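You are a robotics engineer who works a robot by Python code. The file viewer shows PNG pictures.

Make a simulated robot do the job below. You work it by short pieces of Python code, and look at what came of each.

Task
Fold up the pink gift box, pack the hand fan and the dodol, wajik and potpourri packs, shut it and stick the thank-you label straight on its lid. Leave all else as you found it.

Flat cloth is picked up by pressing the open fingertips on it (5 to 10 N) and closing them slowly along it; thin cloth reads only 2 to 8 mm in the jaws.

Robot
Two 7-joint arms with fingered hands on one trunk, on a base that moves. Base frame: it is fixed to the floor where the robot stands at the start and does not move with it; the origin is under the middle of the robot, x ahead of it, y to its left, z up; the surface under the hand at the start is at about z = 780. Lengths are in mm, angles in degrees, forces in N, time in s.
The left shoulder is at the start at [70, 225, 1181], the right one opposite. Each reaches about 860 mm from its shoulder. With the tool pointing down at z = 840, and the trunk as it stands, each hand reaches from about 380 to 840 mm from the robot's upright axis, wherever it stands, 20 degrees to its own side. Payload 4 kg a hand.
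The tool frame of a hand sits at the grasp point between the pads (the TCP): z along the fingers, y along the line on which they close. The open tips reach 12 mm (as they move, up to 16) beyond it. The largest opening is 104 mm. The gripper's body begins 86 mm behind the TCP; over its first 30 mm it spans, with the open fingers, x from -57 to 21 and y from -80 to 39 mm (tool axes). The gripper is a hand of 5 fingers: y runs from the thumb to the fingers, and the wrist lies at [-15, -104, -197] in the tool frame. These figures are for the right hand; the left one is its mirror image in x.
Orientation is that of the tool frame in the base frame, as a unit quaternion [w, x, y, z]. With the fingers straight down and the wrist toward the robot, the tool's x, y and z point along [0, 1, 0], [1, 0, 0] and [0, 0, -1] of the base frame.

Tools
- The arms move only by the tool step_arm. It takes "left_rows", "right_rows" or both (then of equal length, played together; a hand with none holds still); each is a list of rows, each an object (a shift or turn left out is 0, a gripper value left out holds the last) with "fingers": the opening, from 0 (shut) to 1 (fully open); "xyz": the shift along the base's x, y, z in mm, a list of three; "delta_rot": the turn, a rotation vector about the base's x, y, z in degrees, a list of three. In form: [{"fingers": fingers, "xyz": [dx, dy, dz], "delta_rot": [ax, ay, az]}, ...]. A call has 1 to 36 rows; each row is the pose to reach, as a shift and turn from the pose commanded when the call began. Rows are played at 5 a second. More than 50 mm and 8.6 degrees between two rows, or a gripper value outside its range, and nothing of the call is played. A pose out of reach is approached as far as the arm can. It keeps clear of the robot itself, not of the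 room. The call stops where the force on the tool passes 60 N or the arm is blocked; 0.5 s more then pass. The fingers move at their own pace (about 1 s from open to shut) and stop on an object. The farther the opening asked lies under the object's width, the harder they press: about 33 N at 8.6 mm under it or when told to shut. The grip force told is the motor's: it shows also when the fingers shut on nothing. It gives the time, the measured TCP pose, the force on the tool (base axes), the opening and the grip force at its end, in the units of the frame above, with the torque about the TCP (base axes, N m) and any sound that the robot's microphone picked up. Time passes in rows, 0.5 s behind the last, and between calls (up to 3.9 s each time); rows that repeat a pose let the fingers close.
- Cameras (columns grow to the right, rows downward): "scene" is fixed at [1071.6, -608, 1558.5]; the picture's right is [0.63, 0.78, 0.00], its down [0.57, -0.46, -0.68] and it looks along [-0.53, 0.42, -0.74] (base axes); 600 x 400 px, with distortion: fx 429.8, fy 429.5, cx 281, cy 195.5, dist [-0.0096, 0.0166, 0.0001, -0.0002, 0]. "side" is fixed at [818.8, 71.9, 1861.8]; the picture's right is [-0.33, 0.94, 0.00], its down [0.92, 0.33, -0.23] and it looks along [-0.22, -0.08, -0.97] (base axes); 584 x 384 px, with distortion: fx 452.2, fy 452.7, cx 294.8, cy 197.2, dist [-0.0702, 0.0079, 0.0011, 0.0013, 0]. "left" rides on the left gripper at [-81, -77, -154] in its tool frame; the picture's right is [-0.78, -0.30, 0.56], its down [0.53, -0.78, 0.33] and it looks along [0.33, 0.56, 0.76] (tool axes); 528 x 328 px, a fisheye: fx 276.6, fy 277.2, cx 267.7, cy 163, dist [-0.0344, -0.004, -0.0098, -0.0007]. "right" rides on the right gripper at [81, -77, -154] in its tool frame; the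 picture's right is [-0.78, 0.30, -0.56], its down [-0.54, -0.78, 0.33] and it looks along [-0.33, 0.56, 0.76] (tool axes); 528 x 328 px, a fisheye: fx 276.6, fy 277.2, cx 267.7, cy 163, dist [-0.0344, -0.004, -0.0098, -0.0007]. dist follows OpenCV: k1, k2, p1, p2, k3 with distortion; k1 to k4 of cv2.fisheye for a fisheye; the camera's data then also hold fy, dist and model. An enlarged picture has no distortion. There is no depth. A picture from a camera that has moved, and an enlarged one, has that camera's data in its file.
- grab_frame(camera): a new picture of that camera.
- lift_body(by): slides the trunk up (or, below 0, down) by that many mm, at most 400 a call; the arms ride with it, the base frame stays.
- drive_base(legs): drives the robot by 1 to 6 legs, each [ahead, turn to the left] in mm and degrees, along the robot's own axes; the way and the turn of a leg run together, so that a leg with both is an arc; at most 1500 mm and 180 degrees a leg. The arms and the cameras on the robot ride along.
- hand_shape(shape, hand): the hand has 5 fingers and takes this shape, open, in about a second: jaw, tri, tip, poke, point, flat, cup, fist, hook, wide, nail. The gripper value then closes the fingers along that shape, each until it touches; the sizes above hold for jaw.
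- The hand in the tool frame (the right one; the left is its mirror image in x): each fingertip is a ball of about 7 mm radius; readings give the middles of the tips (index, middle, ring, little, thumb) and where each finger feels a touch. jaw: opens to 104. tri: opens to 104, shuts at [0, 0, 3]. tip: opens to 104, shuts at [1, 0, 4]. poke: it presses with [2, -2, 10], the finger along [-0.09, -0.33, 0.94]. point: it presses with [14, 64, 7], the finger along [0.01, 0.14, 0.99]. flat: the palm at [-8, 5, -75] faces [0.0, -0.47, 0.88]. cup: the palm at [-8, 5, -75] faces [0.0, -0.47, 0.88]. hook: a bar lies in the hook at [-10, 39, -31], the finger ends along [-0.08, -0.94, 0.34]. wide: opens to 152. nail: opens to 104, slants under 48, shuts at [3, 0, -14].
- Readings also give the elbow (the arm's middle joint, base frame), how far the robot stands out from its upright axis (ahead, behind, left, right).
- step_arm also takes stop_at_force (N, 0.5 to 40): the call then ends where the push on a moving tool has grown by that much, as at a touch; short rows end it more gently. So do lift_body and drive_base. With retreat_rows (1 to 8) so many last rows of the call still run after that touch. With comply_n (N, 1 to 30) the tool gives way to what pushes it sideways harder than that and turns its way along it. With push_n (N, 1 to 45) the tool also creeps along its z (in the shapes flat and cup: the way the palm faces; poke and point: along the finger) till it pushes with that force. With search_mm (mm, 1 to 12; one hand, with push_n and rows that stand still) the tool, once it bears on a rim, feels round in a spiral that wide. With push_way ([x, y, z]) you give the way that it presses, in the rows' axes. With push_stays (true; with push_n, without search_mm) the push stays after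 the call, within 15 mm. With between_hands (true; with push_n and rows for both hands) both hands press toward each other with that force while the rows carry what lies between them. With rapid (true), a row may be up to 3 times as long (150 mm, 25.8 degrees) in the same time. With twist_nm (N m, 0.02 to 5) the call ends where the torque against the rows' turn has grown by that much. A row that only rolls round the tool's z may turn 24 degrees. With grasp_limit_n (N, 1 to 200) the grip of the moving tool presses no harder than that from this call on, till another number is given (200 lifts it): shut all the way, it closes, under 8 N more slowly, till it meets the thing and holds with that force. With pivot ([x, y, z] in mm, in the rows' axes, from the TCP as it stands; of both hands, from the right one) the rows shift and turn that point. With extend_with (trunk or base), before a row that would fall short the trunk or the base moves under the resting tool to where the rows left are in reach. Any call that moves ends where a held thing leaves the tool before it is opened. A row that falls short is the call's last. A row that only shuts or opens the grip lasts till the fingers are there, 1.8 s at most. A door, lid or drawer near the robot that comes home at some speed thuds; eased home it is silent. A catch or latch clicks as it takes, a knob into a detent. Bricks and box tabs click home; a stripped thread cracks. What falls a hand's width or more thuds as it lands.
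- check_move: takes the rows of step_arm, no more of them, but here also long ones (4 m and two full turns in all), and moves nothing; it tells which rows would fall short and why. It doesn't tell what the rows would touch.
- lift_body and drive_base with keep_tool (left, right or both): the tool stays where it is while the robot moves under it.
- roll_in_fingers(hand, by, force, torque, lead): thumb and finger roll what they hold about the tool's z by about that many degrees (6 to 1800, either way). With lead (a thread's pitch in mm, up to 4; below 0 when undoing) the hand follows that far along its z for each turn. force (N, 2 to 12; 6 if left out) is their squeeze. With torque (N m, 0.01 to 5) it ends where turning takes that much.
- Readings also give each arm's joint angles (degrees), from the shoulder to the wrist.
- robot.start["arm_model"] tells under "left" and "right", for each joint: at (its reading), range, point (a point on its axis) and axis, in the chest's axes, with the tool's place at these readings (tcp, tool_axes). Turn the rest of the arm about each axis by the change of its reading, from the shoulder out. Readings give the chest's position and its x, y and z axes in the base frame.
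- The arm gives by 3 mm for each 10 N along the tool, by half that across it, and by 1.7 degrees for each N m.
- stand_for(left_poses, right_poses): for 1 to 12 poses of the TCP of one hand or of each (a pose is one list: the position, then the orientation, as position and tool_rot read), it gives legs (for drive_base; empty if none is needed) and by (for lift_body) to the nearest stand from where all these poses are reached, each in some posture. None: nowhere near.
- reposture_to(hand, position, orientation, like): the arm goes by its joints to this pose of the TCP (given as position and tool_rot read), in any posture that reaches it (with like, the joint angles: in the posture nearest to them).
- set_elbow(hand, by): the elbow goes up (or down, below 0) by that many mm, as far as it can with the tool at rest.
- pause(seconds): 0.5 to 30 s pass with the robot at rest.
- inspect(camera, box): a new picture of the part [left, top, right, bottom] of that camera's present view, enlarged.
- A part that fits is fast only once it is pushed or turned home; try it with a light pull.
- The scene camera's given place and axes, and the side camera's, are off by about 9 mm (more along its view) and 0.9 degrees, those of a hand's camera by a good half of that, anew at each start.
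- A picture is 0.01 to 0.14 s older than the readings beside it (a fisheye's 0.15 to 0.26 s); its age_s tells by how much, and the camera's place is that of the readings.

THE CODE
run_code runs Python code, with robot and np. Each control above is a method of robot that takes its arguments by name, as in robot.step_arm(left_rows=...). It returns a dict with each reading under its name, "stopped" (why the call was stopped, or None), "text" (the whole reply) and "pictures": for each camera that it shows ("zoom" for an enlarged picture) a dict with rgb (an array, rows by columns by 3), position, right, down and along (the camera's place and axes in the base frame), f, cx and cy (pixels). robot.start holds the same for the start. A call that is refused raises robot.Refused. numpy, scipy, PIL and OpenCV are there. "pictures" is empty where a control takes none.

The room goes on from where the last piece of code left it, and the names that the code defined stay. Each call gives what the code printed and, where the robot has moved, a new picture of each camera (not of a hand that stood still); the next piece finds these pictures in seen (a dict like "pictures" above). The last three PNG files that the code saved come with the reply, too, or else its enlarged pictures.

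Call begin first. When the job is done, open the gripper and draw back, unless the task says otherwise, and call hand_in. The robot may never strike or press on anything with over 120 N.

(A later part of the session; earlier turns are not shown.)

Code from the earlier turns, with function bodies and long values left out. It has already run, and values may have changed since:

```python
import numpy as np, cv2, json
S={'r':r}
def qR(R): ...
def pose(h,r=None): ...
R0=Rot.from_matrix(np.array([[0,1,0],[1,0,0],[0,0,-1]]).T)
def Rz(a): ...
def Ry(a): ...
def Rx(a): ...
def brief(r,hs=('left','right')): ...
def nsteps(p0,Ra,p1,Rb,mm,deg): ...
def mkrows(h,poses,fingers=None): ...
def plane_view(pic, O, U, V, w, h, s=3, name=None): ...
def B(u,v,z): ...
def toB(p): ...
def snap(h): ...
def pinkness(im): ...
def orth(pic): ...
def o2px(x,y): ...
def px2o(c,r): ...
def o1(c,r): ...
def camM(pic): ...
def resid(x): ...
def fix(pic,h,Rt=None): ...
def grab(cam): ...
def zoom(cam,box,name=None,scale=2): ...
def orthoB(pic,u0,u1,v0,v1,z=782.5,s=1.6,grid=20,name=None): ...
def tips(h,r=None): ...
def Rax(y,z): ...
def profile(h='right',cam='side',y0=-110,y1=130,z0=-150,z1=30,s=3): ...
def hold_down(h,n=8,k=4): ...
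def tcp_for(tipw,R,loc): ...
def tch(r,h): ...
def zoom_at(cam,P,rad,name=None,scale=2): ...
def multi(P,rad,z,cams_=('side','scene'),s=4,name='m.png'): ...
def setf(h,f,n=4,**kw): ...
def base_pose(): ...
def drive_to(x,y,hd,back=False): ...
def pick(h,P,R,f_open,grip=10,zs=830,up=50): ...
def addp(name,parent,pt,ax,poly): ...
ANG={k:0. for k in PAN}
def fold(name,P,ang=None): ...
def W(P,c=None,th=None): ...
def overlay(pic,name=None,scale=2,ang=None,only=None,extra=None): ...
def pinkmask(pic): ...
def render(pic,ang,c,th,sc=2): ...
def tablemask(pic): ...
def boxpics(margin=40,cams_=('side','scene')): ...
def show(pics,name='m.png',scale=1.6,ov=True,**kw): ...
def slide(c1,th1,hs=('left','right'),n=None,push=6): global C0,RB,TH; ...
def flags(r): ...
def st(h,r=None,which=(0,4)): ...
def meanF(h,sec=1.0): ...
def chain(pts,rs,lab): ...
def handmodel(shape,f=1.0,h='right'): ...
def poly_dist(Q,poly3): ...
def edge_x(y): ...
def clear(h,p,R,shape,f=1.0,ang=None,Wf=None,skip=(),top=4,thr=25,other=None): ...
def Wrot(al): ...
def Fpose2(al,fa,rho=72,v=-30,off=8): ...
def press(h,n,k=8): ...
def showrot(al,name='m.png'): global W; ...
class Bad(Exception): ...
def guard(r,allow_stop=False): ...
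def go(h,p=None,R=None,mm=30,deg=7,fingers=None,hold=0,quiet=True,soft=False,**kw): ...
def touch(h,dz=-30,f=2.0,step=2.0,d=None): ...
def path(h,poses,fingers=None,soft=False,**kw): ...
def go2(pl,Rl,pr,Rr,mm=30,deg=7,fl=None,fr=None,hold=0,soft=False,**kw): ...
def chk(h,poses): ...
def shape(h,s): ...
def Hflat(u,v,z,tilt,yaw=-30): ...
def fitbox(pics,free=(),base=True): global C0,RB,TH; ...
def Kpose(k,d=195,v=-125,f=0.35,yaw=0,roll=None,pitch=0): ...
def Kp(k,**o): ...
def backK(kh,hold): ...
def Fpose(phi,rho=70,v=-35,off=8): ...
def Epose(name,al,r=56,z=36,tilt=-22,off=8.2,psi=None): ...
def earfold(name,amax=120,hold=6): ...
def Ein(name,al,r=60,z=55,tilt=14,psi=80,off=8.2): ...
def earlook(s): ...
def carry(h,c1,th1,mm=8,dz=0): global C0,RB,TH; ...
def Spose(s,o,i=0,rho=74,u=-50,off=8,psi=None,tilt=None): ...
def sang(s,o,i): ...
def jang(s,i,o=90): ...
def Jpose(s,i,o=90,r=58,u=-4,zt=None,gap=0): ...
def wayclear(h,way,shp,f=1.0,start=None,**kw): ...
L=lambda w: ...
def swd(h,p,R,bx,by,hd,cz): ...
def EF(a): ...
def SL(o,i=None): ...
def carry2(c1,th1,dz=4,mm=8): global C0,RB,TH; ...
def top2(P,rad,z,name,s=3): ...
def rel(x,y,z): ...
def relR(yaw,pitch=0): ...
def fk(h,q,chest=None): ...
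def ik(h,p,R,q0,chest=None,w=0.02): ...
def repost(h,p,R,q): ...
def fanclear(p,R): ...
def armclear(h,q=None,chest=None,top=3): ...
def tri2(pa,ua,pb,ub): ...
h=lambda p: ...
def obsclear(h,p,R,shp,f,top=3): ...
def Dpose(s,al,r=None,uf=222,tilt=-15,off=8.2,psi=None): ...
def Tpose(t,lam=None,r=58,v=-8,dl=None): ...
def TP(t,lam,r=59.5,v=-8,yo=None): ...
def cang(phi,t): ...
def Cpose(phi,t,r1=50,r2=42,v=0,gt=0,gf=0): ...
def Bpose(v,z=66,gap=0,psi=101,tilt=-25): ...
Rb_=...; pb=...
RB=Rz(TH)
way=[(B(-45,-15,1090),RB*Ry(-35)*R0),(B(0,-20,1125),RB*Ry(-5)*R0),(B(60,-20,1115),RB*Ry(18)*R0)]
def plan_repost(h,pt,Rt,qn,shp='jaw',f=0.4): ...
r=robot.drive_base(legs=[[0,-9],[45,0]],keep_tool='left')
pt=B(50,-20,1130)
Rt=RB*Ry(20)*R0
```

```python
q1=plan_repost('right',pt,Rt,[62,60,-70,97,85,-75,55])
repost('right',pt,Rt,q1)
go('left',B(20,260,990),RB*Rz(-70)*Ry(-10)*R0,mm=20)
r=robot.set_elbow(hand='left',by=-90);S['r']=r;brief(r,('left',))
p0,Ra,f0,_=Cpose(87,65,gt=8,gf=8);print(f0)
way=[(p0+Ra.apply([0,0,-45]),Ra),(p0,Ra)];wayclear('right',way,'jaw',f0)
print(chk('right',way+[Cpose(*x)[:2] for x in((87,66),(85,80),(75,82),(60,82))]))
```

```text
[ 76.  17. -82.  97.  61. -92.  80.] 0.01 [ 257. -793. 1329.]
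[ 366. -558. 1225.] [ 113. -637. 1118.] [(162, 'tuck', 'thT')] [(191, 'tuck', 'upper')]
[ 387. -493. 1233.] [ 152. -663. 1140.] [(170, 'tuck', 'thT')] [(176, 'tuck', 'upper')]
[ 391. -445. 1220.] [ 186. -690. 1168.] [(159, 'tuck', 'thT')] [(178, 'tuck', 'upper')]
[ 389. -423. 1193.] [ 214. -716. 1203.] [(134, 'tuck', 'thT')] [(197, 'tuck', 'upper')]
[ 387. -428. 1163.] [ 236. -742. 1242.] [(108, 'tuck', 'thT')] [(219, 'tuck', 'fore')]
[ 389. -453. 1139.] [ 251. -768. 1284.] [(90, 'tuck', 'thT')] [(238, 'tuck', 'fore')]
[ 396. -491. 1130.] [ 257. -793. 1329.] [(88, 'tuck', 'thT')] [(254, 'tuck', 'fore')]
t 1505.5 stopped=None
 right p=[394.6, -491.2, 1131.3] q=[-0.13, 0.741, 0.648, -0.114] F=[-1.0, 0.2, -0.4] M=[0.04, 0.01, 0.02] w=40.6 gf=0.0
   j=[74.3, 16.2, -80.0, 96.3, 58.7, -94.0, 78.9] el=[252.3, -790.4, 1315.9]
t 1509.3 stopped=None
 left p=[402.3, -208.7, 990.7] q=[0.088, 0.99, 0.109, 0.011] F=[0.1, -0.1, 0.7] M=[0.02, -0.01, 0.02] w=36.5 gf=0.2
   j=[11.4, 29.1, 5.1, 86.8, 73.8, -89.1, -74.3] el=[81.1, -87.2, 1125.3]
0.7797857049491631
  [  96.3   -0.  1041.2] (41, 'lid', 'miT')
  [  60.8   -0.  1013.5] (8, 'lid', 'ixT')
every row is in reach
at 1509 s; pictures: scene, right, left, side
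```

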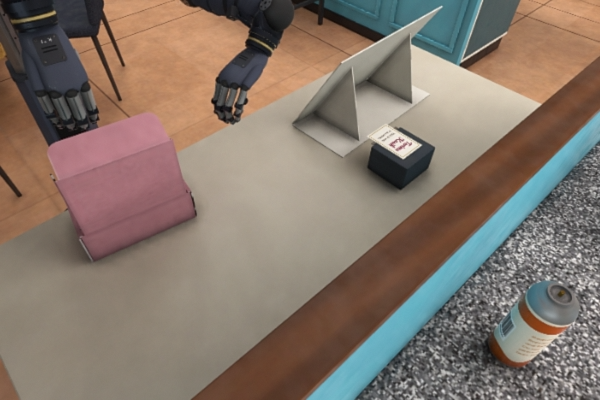

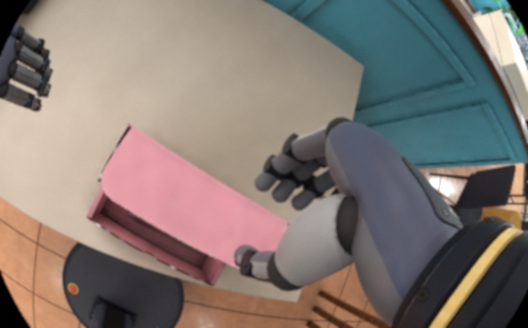

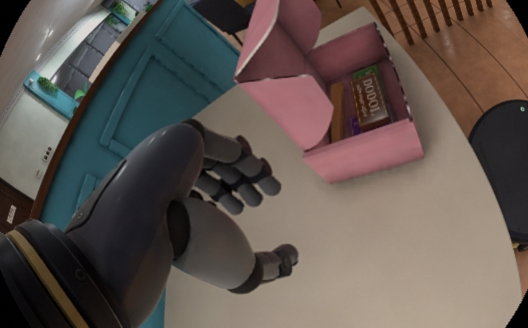

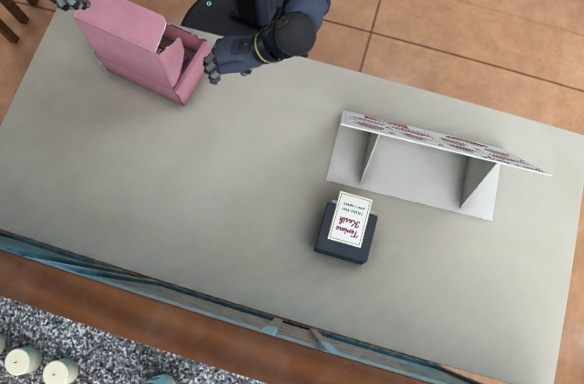

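```python
def cpath(seq,**kw):
    J=[Cpose(*x) if not isinstance(x,dict) else Cpose(**x) for x in seq]
    return path('right',[j[:2] for j in J],fingers=[j[2] for j in J],soft=True,**kw)
go('right',way[0][0]+[0,0,25],Ra,mm=15,deg=5,fingers=f0,grasp_limit_n=20);go('right',*way[0],mm=12);go('right',*way[1],mm=8,soft=True);st('right')
cpath([dict(phi=87,t=65,gt=4,gf=4),(87,66),(86,70),(85,75),(84,79)]);st('right')
cpath([(phi,np.interp(phi,[62,84],[83,79])) for phi in np.arange(82,61,-2.5)]);st('right');print(meanF('right',0.6))
ANG.update(cang(62,83))
pics=boxpics()+[zoom_at('left',B(0,60,900),150)];fitbox(pics,free=['lid','tuck']);show(pics,scale=1.0);print(S['r']['right_joint angles'])
```

```text
right tcp [  61.9    0.6 1012.3] tips [[88.5, 5.8, 973.8], [29.8, 0.4, 1049.6]] F [ 0.3 -0.1  0. ] touch None w 82.3  
right tcp [  45.5   -0.3 1004.3] tips [[69.8, 6.6, 979.2], [16.6, -0.2, 1024.6]] F [1.1 0.6 1.2] touch [[5.7, 30.9, 9.8], None, None, None, [0.4, -30.7, 7.5]] w 57.2  
right tcp [ -1.9   0.4 979.5] tips [[35.4, 5.2, 963.8], [-42.5, 0.3, 987.7]] F [1.1 1.5 3.3] touch [[6.0, 36.0, 7.3], [-11.2, 36.2, 7.3], [-27.9, 33.9, 4.5], None, [0.1, -37.1, 7.6]] w 66.9  
[2.45 0.67 3.23]
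C0 [ 341.   -463.32] TH -6.1 {'lid': 22.4, 'tuck': 89.8}
[63.9, 12.9, -96.5, 95.2, 42.4, -81.1, 91.6]
at 1519 s; pictures: scene, right, side, m.png
```

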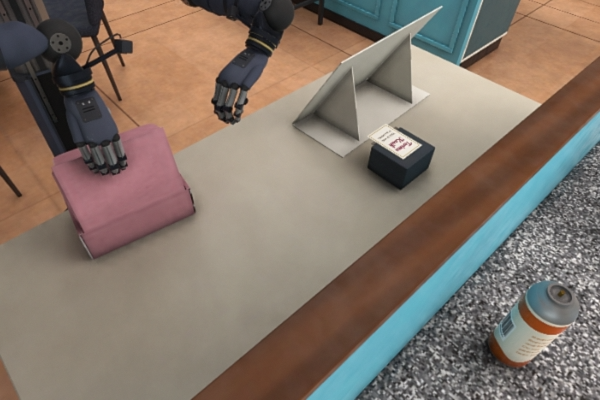

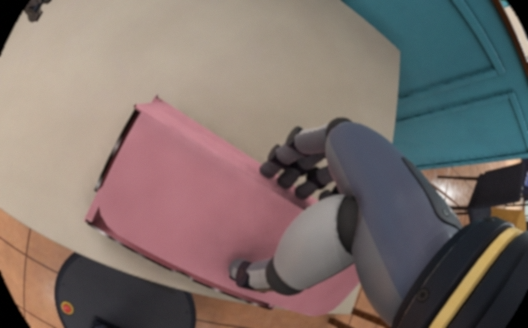

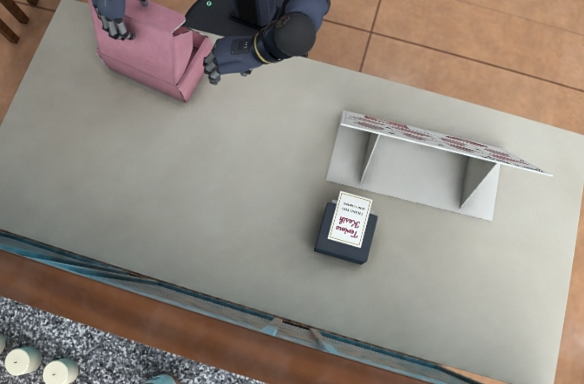

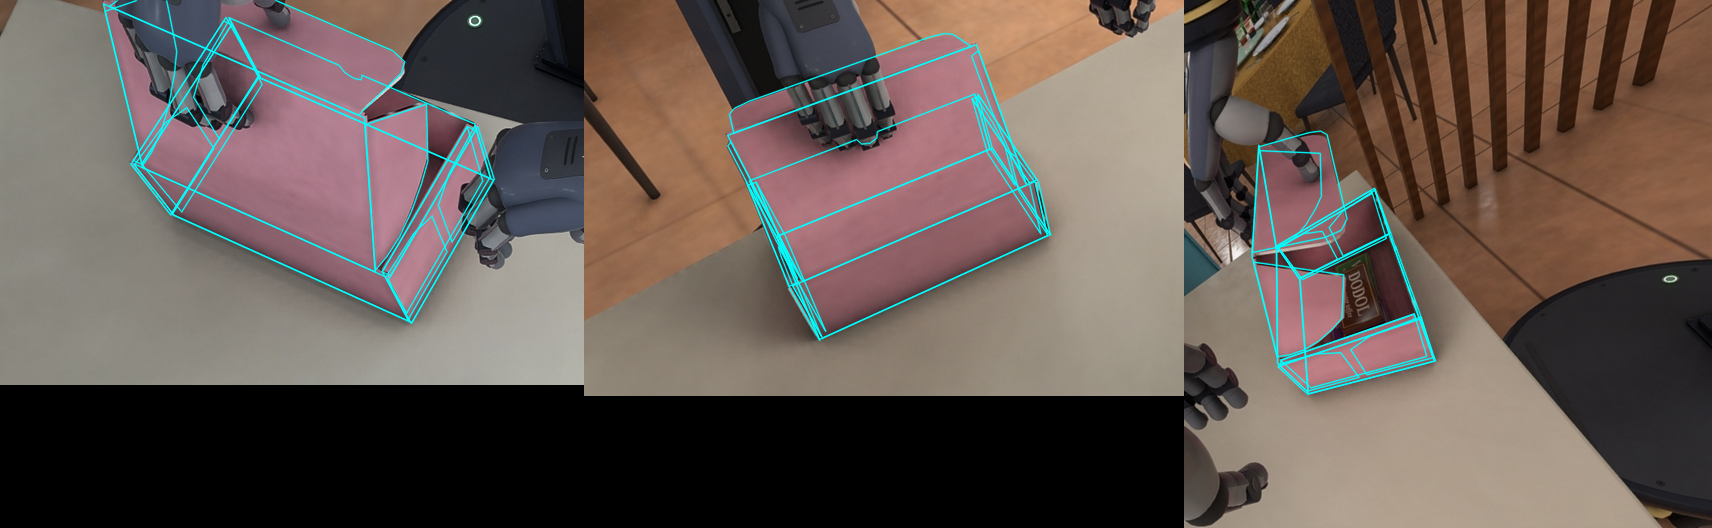

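```python
z1=zoom_at('side',B(55,112,868),45);z2=zoom_at('scene',B(55,-112,868),45);z3=zoom_at('left',B(50,112,868),45)
show([z1,z2,z3],ov=False,scale=1.1)
print(toB(pose('right')[0]),toB(Cpose(67.6,89.8)[0]))
```

```text
[  6.3   0.1 979.2] [  8.5   0.  983.6]
at 1519 s; pictures: m.png
```

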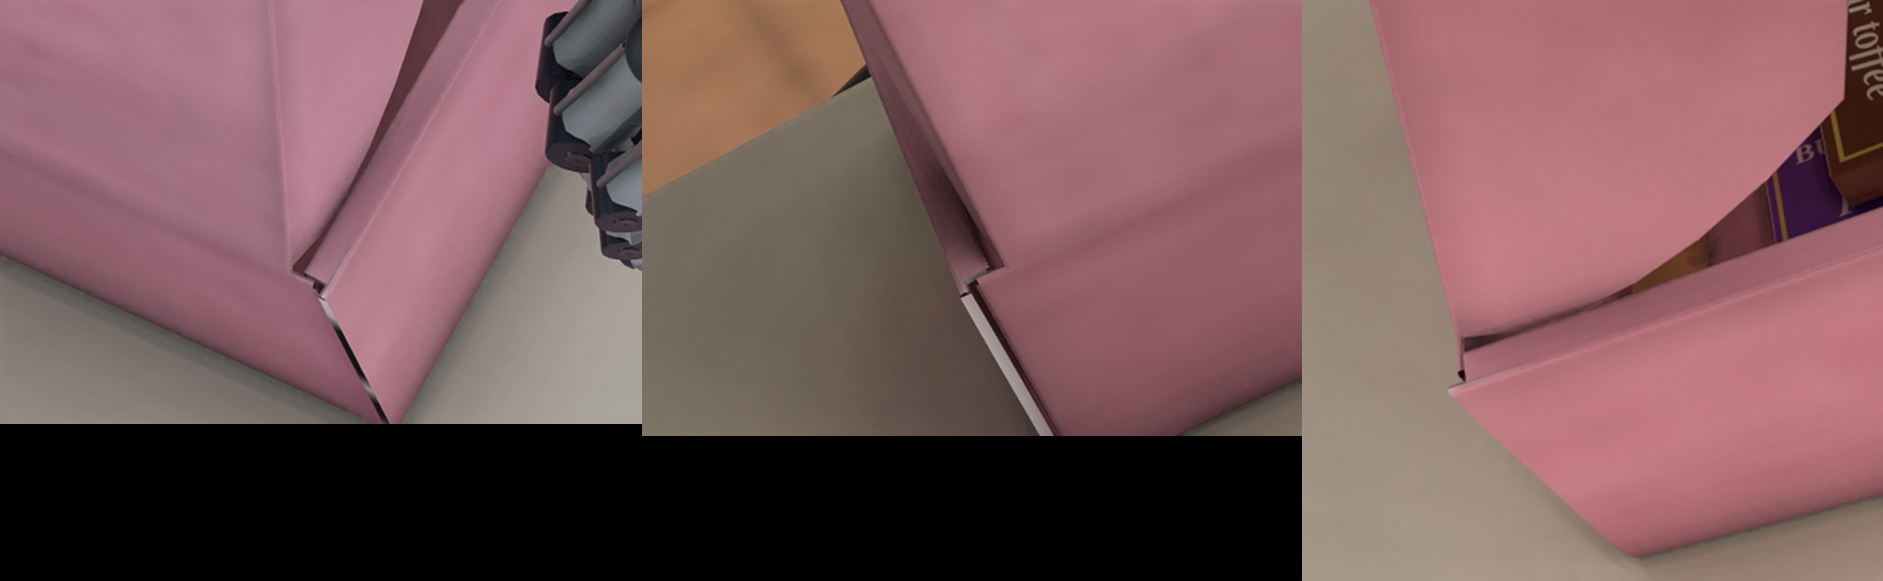

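```python
def hingeM(r=None):
    r=r or S['r'];F=np.array(r.get('right_mean force',r['right_wrist_force']));M=np.array(r['right_moment']);p=pose('right',r)[0]
    H=W(fold('K',[[161,0,0]]))[0];return round(float(RB.inv().apply(M+np.cross((p-H)/1000,F))[1]),2)
print(hingeM(),S['r']['right_moment'])
z1=zoom_at('side',B(50,113,868),22,'a.png');z3=zoom_at('left',B(50,113,868),25,'b.png');z2=zoom_at('scene',B(50,-113,868),25,'c.png')
```

```text
0.46 [0.0, -0.05, 0.02]
at 1519 s; pictures: a.png, b.png, c.png
```

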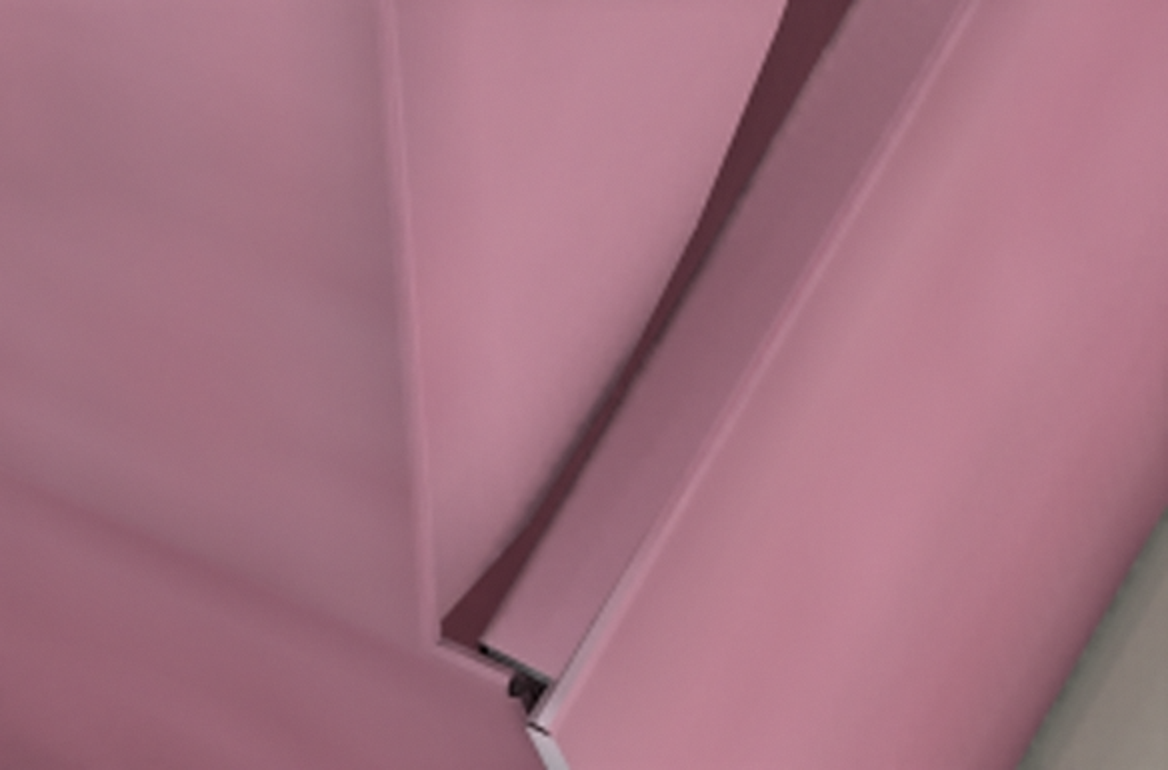

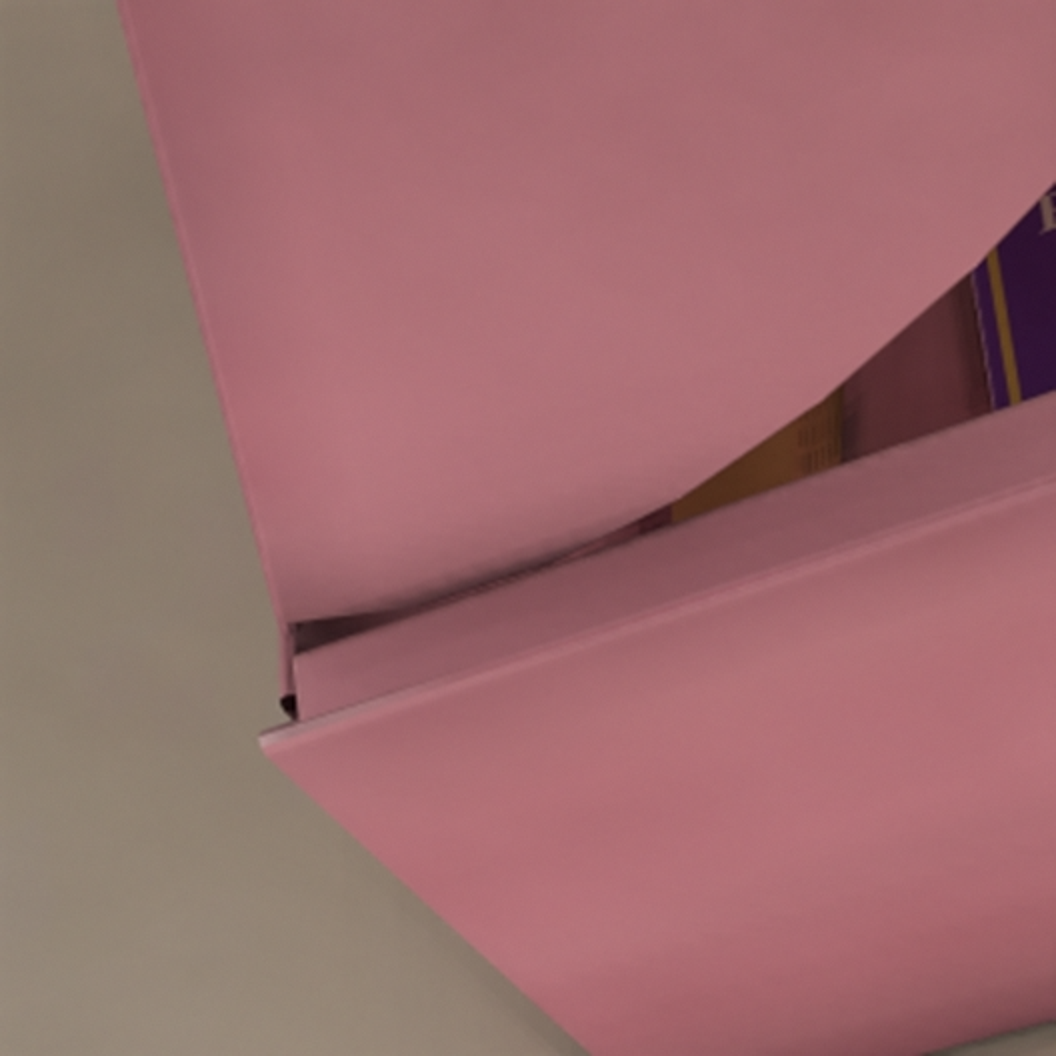

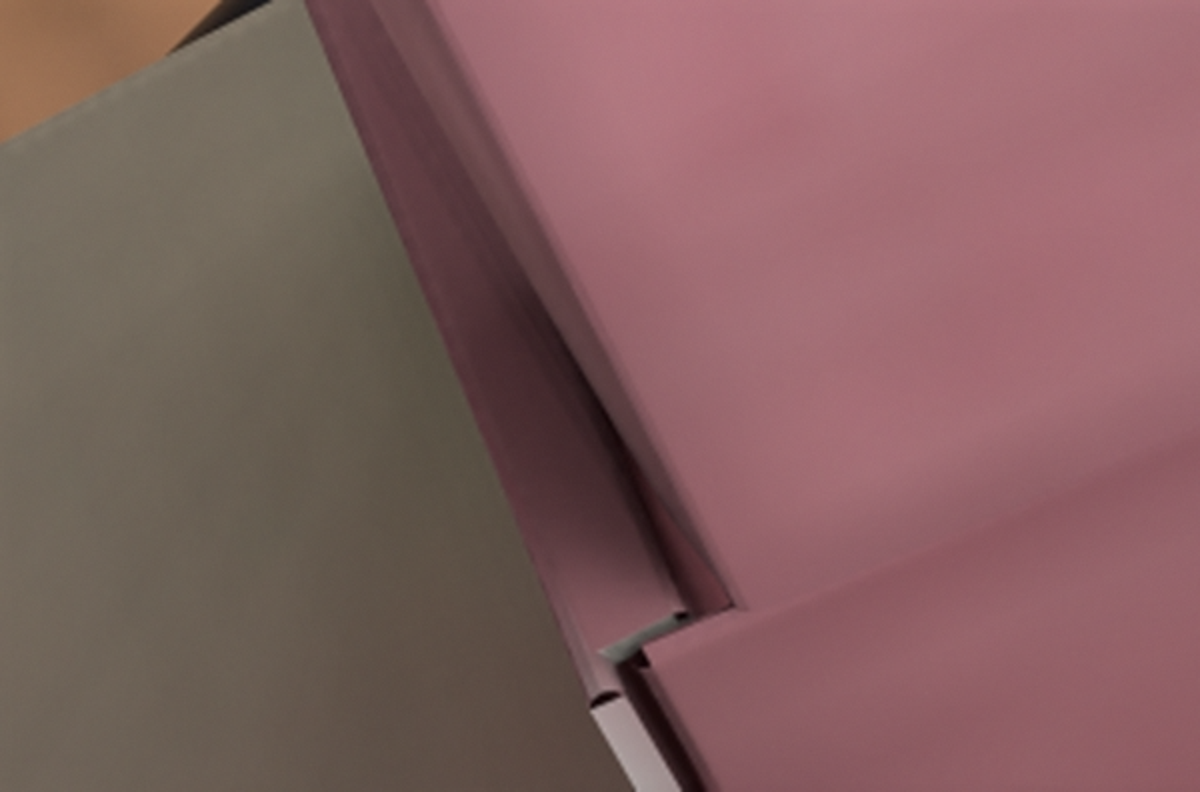

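```python
for phi in(65,63,61):
    cpath([(phi+1,87),(phi,87),(phi,87),(phi,87)]);print(phi,np.round(RB.inv().apply(S['r']['right_mean force']),1),hingeM())
ANG.update(cang(62,88))
pics=boxpics()+[zoom_at('left',B(0,60,900),150)];fitbox(pics,free=['lid','tuck'])
z1=zoom_at('side',B(45,113,868),30);z3=zoom_at('left',B(45,113,868),35);z2=zoom_at('scene',B(45,-113,868),30);show([z1,z2,z3],ov=False,scale=1.1)
```

```text
65 [ 1.4 -0.1  2.4] 0.32
63 [ 2.5 -0.2  5.2] 0.57
61 [ 0.5 -0.4  2.1] 0.24
C0 [ 337.8  -462.84] TH -5.7 {'lid': 28.2, 'tuck': 84.3}
at 1522 s; pictures: scene, right, side, m.png
```

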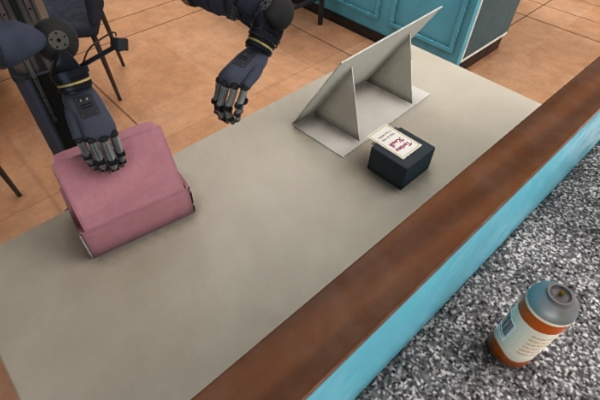

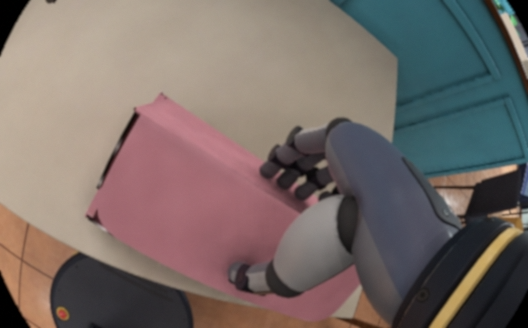

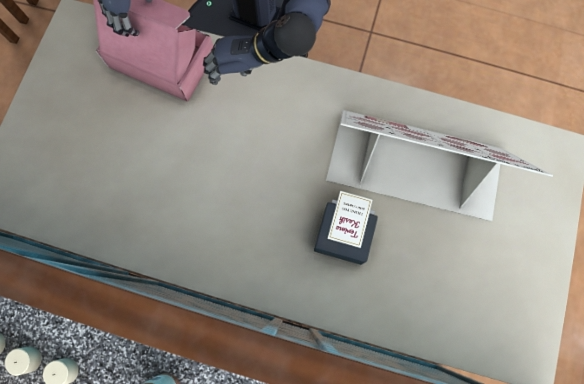

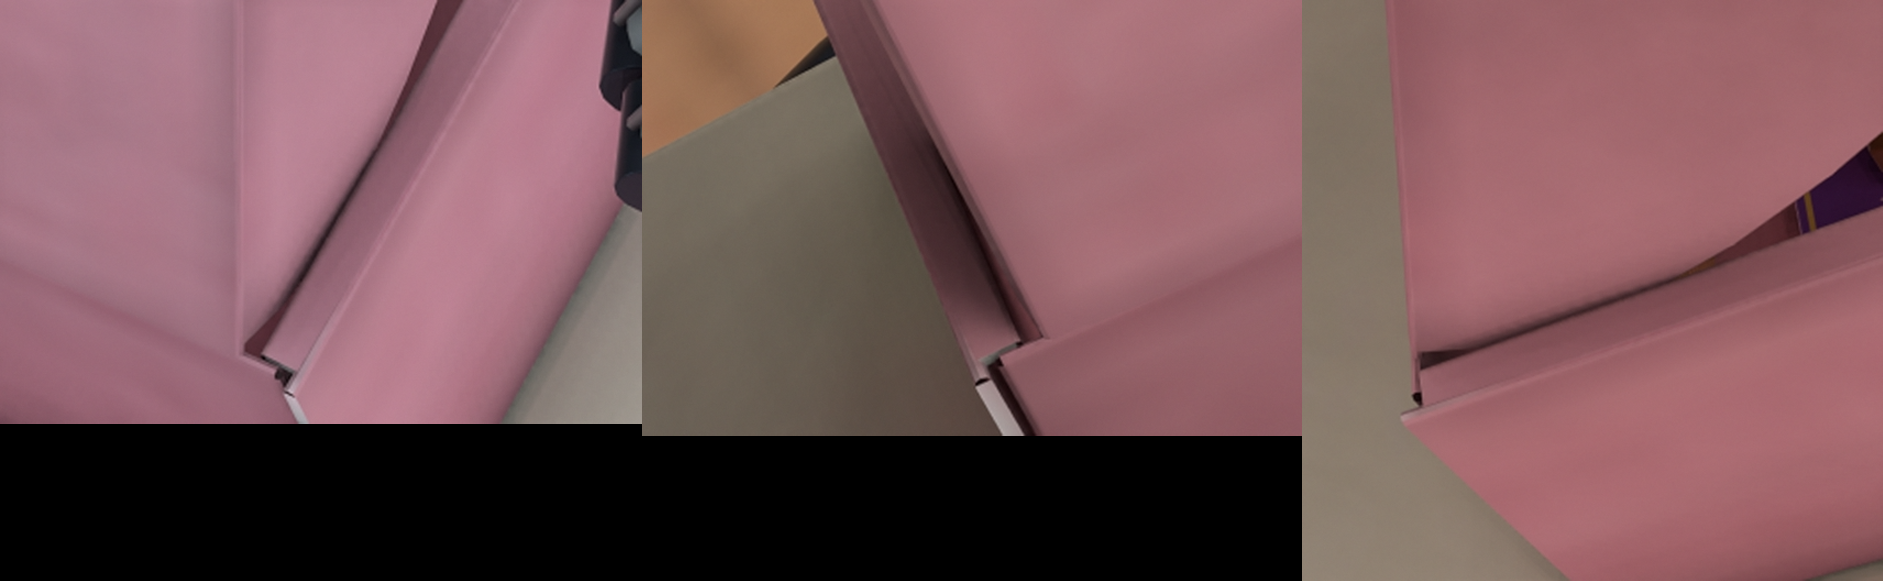

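```python
for phi in(59,56,53,50,47):
    cpath([(phi+2,86),(phi+1,86),(phi,86),(phi,86),(phi,86)]);m=hingeM();print(phi,np.round(RB.inv().apply(S['r']['right_mean force']),1),m)
    if m>0.8: break
ANG.update(cang(phi,86))
pics=boxpics()+[zoom_at('left',B(0,60,900),150)];fitbox(pics,free=['lid','tuck']);show(pics,'m1.png',scale=1.0)
z1=zoom_at('side',B(25,113,868),50);z3=zoom_at('left',B(25,113,868),55);z2=zoom_at('scene',B(25,-113,868),50);show([z1,z2,z3],ov=False,scale=1.1);st('right');print(S['r']['right_joint angles'])
```

```text
59 [0.7 0.7 1.7] 0.2
56 [-0.2 -0.2  2.8] 0.23
53 [ 0.3 -0.   2. ] 0.26
50 [-0.2  0.6  2. ] 0.23
47 [0.3 0.2 1.6] 0.23
C0 [ 337.56 -462.84] TH -5.8 {'lid': 43.2, 'tuck': 81.4}
right tcp [-29.4  -1.  953.6] tips [[7.8, 5.5, 949.5], [-70.0, -1.1, 950.8]] F [0.1 1.5 2.4] touch [[6.6, 32.5, 8.3], [-11.6, 31.9, 7.7], None, None, [0.4, -37.0, 8.4]] w 61.7  
[59.2, 12.0, -107.3, 104.7, 17.9, -87.3, 107.4]
at 1528 s; pictures: scene, right, side, m1.png, m.png
```

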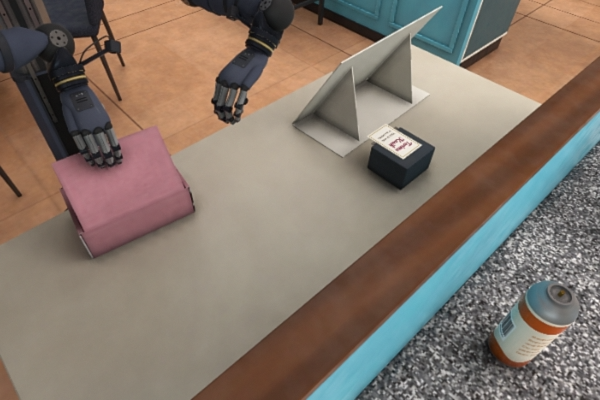

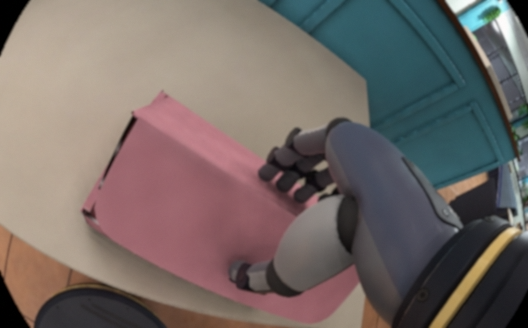

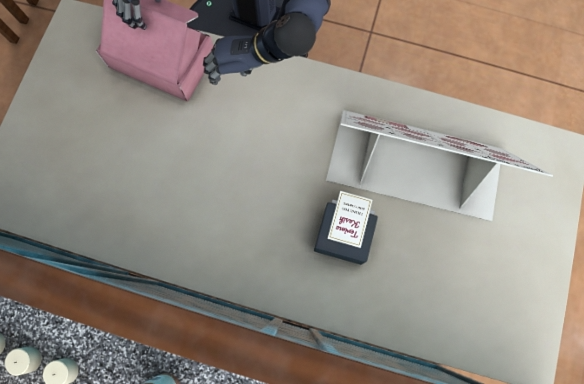

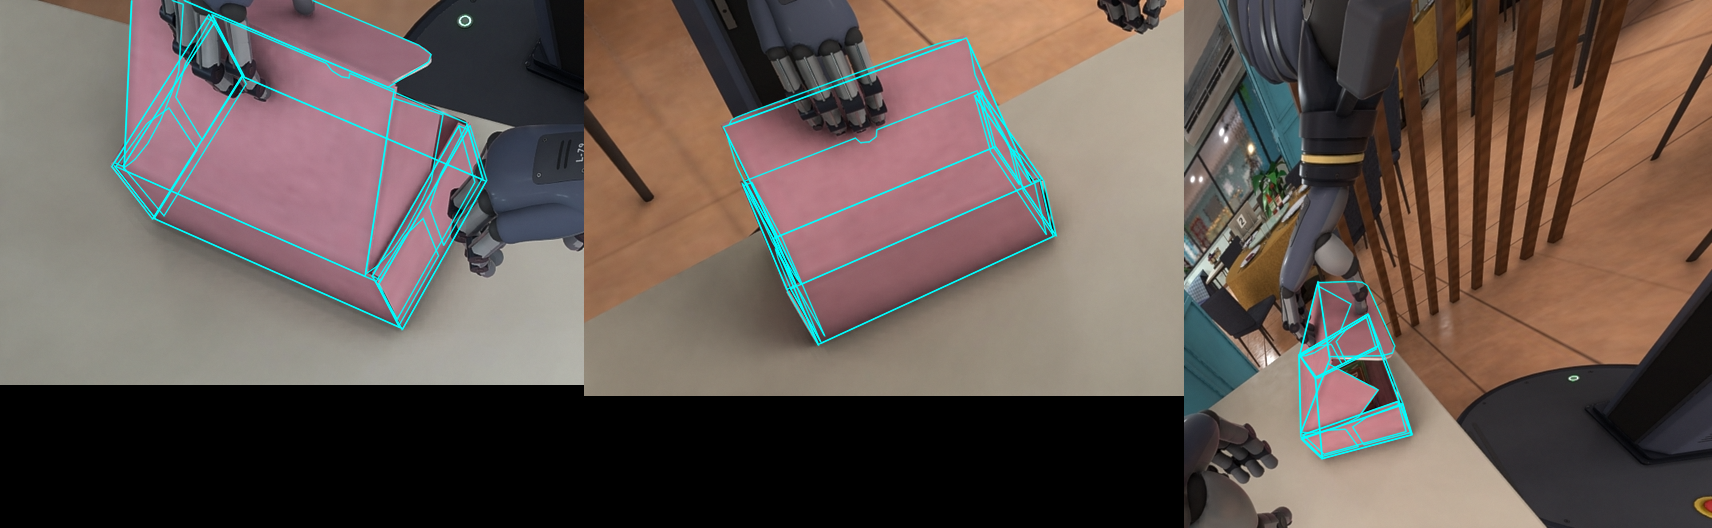

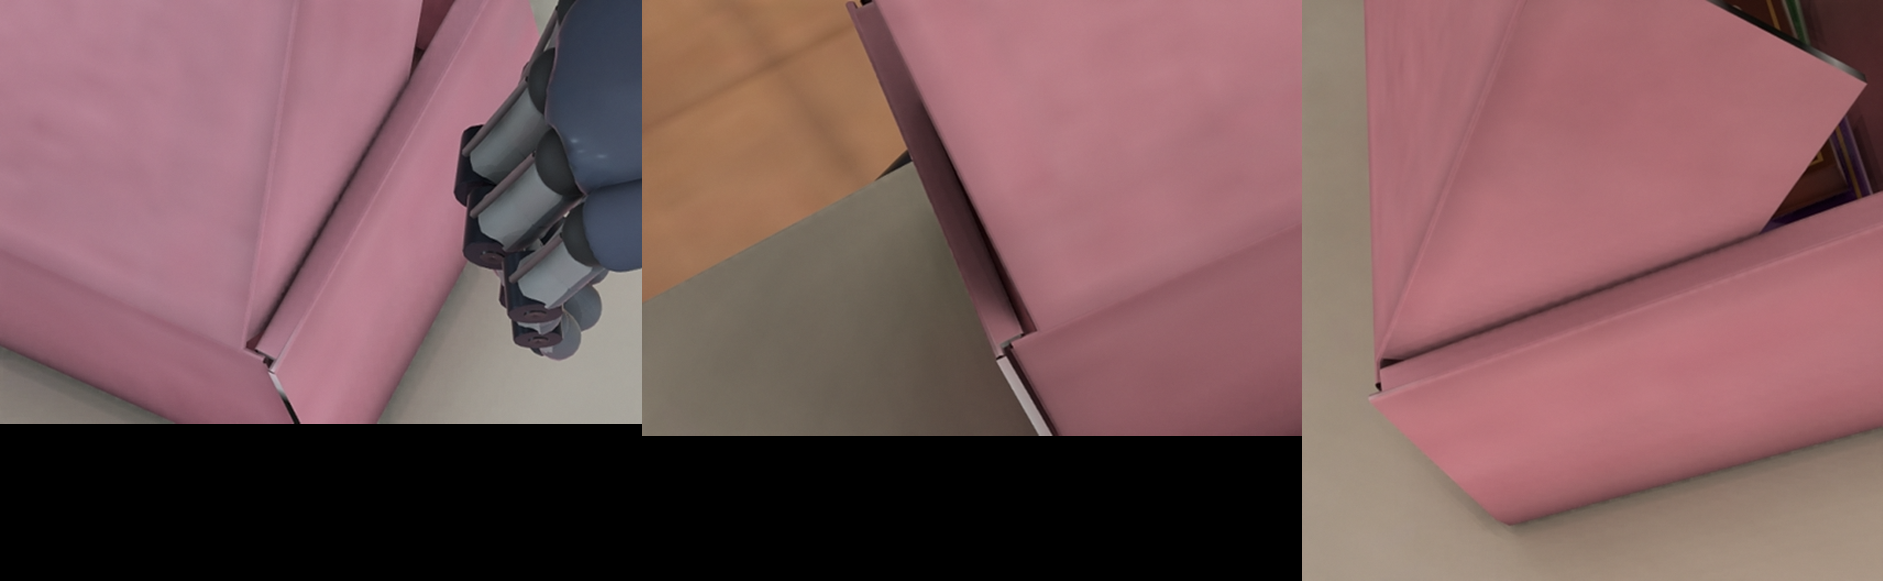

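```python
ANG.update(dL=88,dR=88)
shape('left','point')
r=robot.lift_body(by=-140,keep_tool='both');S['r']=r;brief(r);st('right')
pb,Rb_=Bpose(18,gap=3,psi=99)
way=[(pb+RB.apply([12,170,45]),Rb_),(pb+RB.apply([12,90,10]),Rb_),(pb+RB.apply([8,0,0]),Rb_),(pb,Rb_)]
wayclear('left',way,'point',other=('right',*pose('right'),'jaw',0.6));print(chk('left',way),[obsclear('left',*w,'point',1,1) for w in way],swd('left',*way[2],*base_pose()[0],base_pose()[1],r['chest position'][2]))
print(chk('right',[Cpose(*x)[:2] for x in((40,92),(32,108),(22,108),(10,95),(0,90))]))
```

```text
t 1532.7 stopped=None
 left p=[403.3, -209.2, 991.2] q=[0.087, 0.99, 0.108, 0.011] F=[-0.3, -0.2, 0.7] M=[0.01, 0.01, 0.0] w=0.0 gf=0.0
   j=[19.8, 34.2, 7.8, 99.7, 79.9, -100.7, -55.9] el=[114.9, -63.6, 1014.4]
 right p=[308.1, -460.7, 954.1] q=[-0.001, 0.742, 0.671, -0.001] F=[-0.8, 0.4, 2.5] M=[0.01, 0.07, -0.05] w=62.0 gf=0.7
   j=[70.3, 12.9, -95.4, 119.3, 32.9, -101.5, 103.9] el=[249.7, -773.1, 1155.0]
  * right_touch: [[5.7, 31.6, 8.6], -, -, -, [-0.6, -37.7, 8.0]]
right tcp [-29.5  -0.8 954.1] tips [[6.8, 5.1, 949.9], [-70.1, -0.9, 951.3]] F [-0.8  0.3  2.5] touch [[5.7, 31.6, 8.6], None, None, None, [-0.6, -37.7, 8.0]] w 62.0  
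  [123.2 241.7 867.1] (65, 'oL', 'ixT')
  [123.2 161.7 832.1] (14, 'K', 'ixT')
  [119.2  71.7 822.1] (10, 'K', 'ixT')
  [111.2  71.7 822.1] (2, 'K', 'ixT')
every row is in reach [[(101, 'card', 'camT')], [(174, 'card', 'wristT')], [(255, 'card', 'wristT')], [(252, 'card', 'wristT')]] 617
every row is in reach
at 1533 s; pictures: scene, left, side
```

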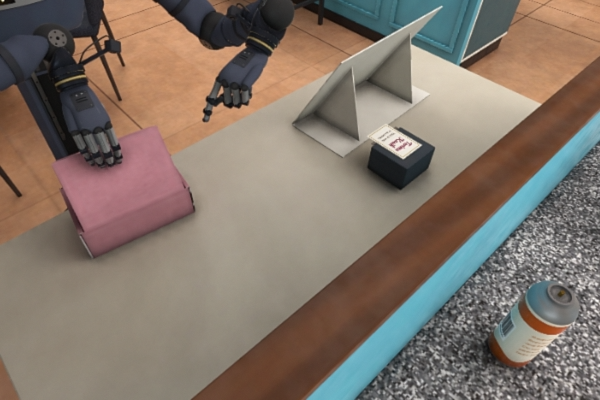

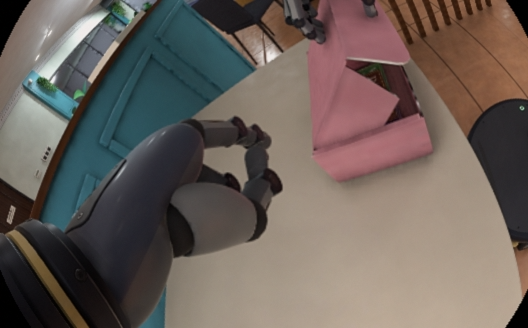

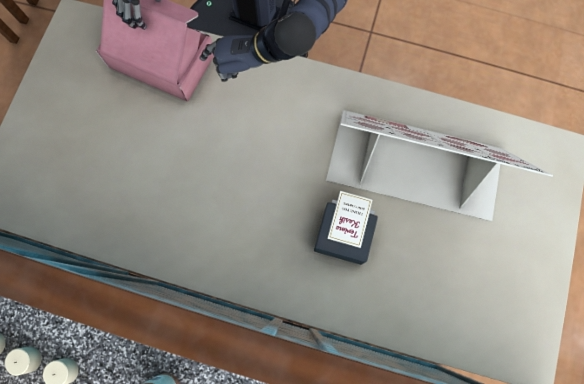

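```python
for w in way: go('left',*w,mm=18);print(armclear('left',top=1),S['r']['left_joint angles'])
st('left',which=(0,))
for k in range(6):
    if tch(S['r'],'left'): break
    r=robot.step_arm(left_rows=[{'xyz':[float(x) for x in RB.apply([-1,0,0])]}]);S['r']=r
st('left',which=(0,));st('right')
pics=boxpics()+[zoom_at('left',B(-20,60,880),120)];fitbox(pics,free=['lid','tuck']);show(pics,scale=1.0)
```

```text
[(87, 'card', 'fore')] [53.4, 23.1, -13.8, 21.3, 80.7, -105.8, -116.3]
[(146, 'lid', 'fore')] [47.5, 16.9, -13.4, 27.5, 79.7, -98.9, -112.5]
[(83, 'lid', 'fore')] [41.7, 9.7, -14.1, 39.4, 77.7, -92.5, -103.1]
[(89, 'dL', 'fore')] [39.0, 10.9, -13.6, 43.6, 78.1, -93.2, -101.7]
left tcp [110.3  74.2 821.8] tips [[88.1, 20.5, 848.4]] F [ 0.8 -0.2  0.4] touch None w 0.0  
left tcp [106.6  76.1 820.8] tips [[84.9, 21.9, 847.7]] F [0.4 0.8 0.1] touch [[-18.3, 64.2, 0.6], None, None, None, None] w 95.9  
right tcp [-29.4  -0.9 953.4] tips [[6.9, 5.0, 949.2], [-70.7, -1.3, 950.8]] F [-1.1 -0.5  0.9] touch [[6.3, 32.8, 8.6], None, None, None, [-0.6, -37.6, 7.1]] w 61.4  
C0 [ 337.56 -463.08] TH -5.7 {'lid': 43.6, 'tuck': 80.4}
at 1541 s; pictures: scene, left, side, m.png
```

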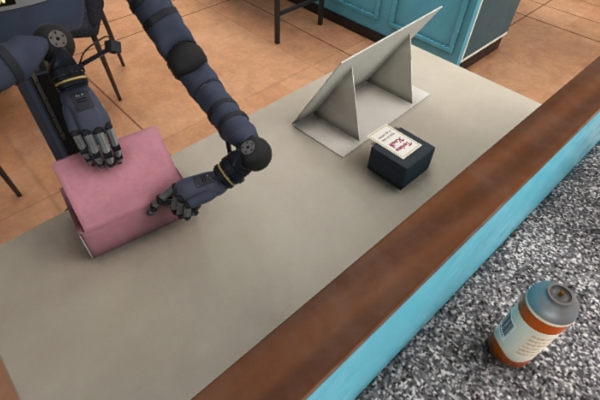

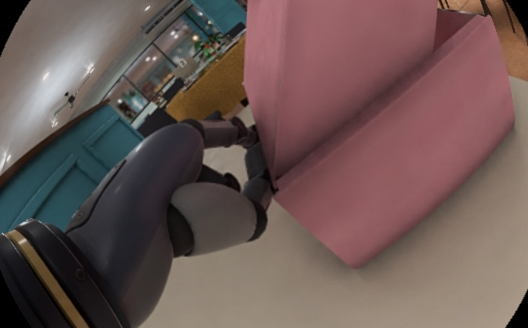

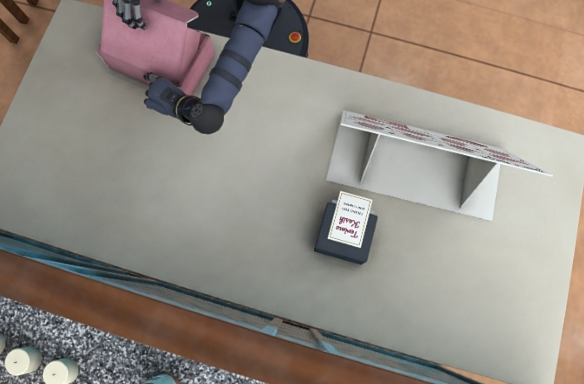

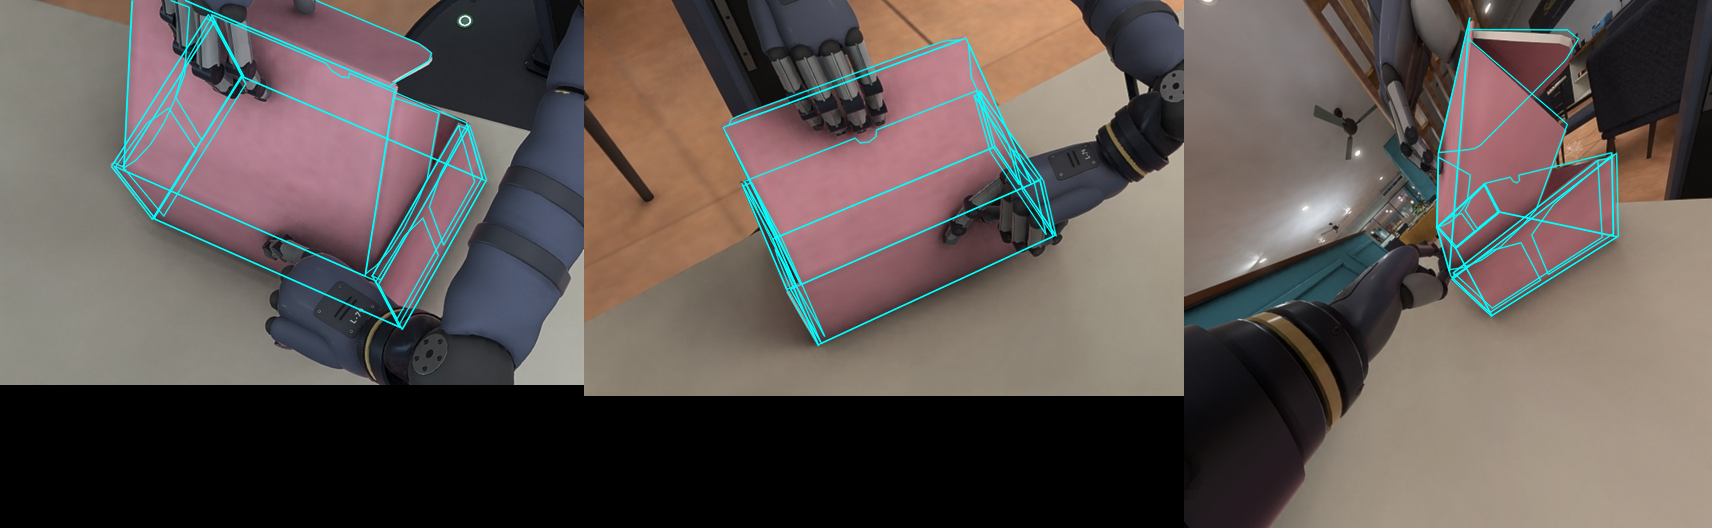

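```python
cpath([(46,89),(45,92),(44,95),(43,98),(42,100),(41,101)]);st('right');st('left',which=(0,))
ANG.update(cang(41,95))
zl=zoom_at('left',B(-55,85,895),60);pics=boxpics()+[zoom_at('left',B(-20,60,880),120)];fitbox(pics,free=['lid','tuck'])
print('tip',fold('tuck',[[389,0,0]]).round(1),'radius',np.linalg.norm((fold('tuck',[[389,0,0]])-fold('K',[[161,0,0]]))))
show([zl,zoom_at('right',B(-70,60,880),70)],scale=1.5)
```

```text
right tcp [-34.6   0.2 938.2] tips [[1.5, 6.0, 943.3], [-70.8, 0.0, 925.3]] F [-3.   0.1  1.9] touch [None, None, None, None, [-0.3, -33.9, 7.3]] w 59.2  
left tcp [106.5  75.7 821.9] tips [[84.6, 22.2, 847.9]] F [ 1.1 -0.5 -0.4] touch [[-20.3, 62.5, 0.2], None, None, None, None] w 95.9  
C0 [ 336.84 -463.08] TH -5.7 {'lid': 49.2, 'tuck': 94.5}
tip [[-82.2   0.  118.2]] radius 163.05435813026946
at 1543 s; pictures: scene, right, side, m.png
```

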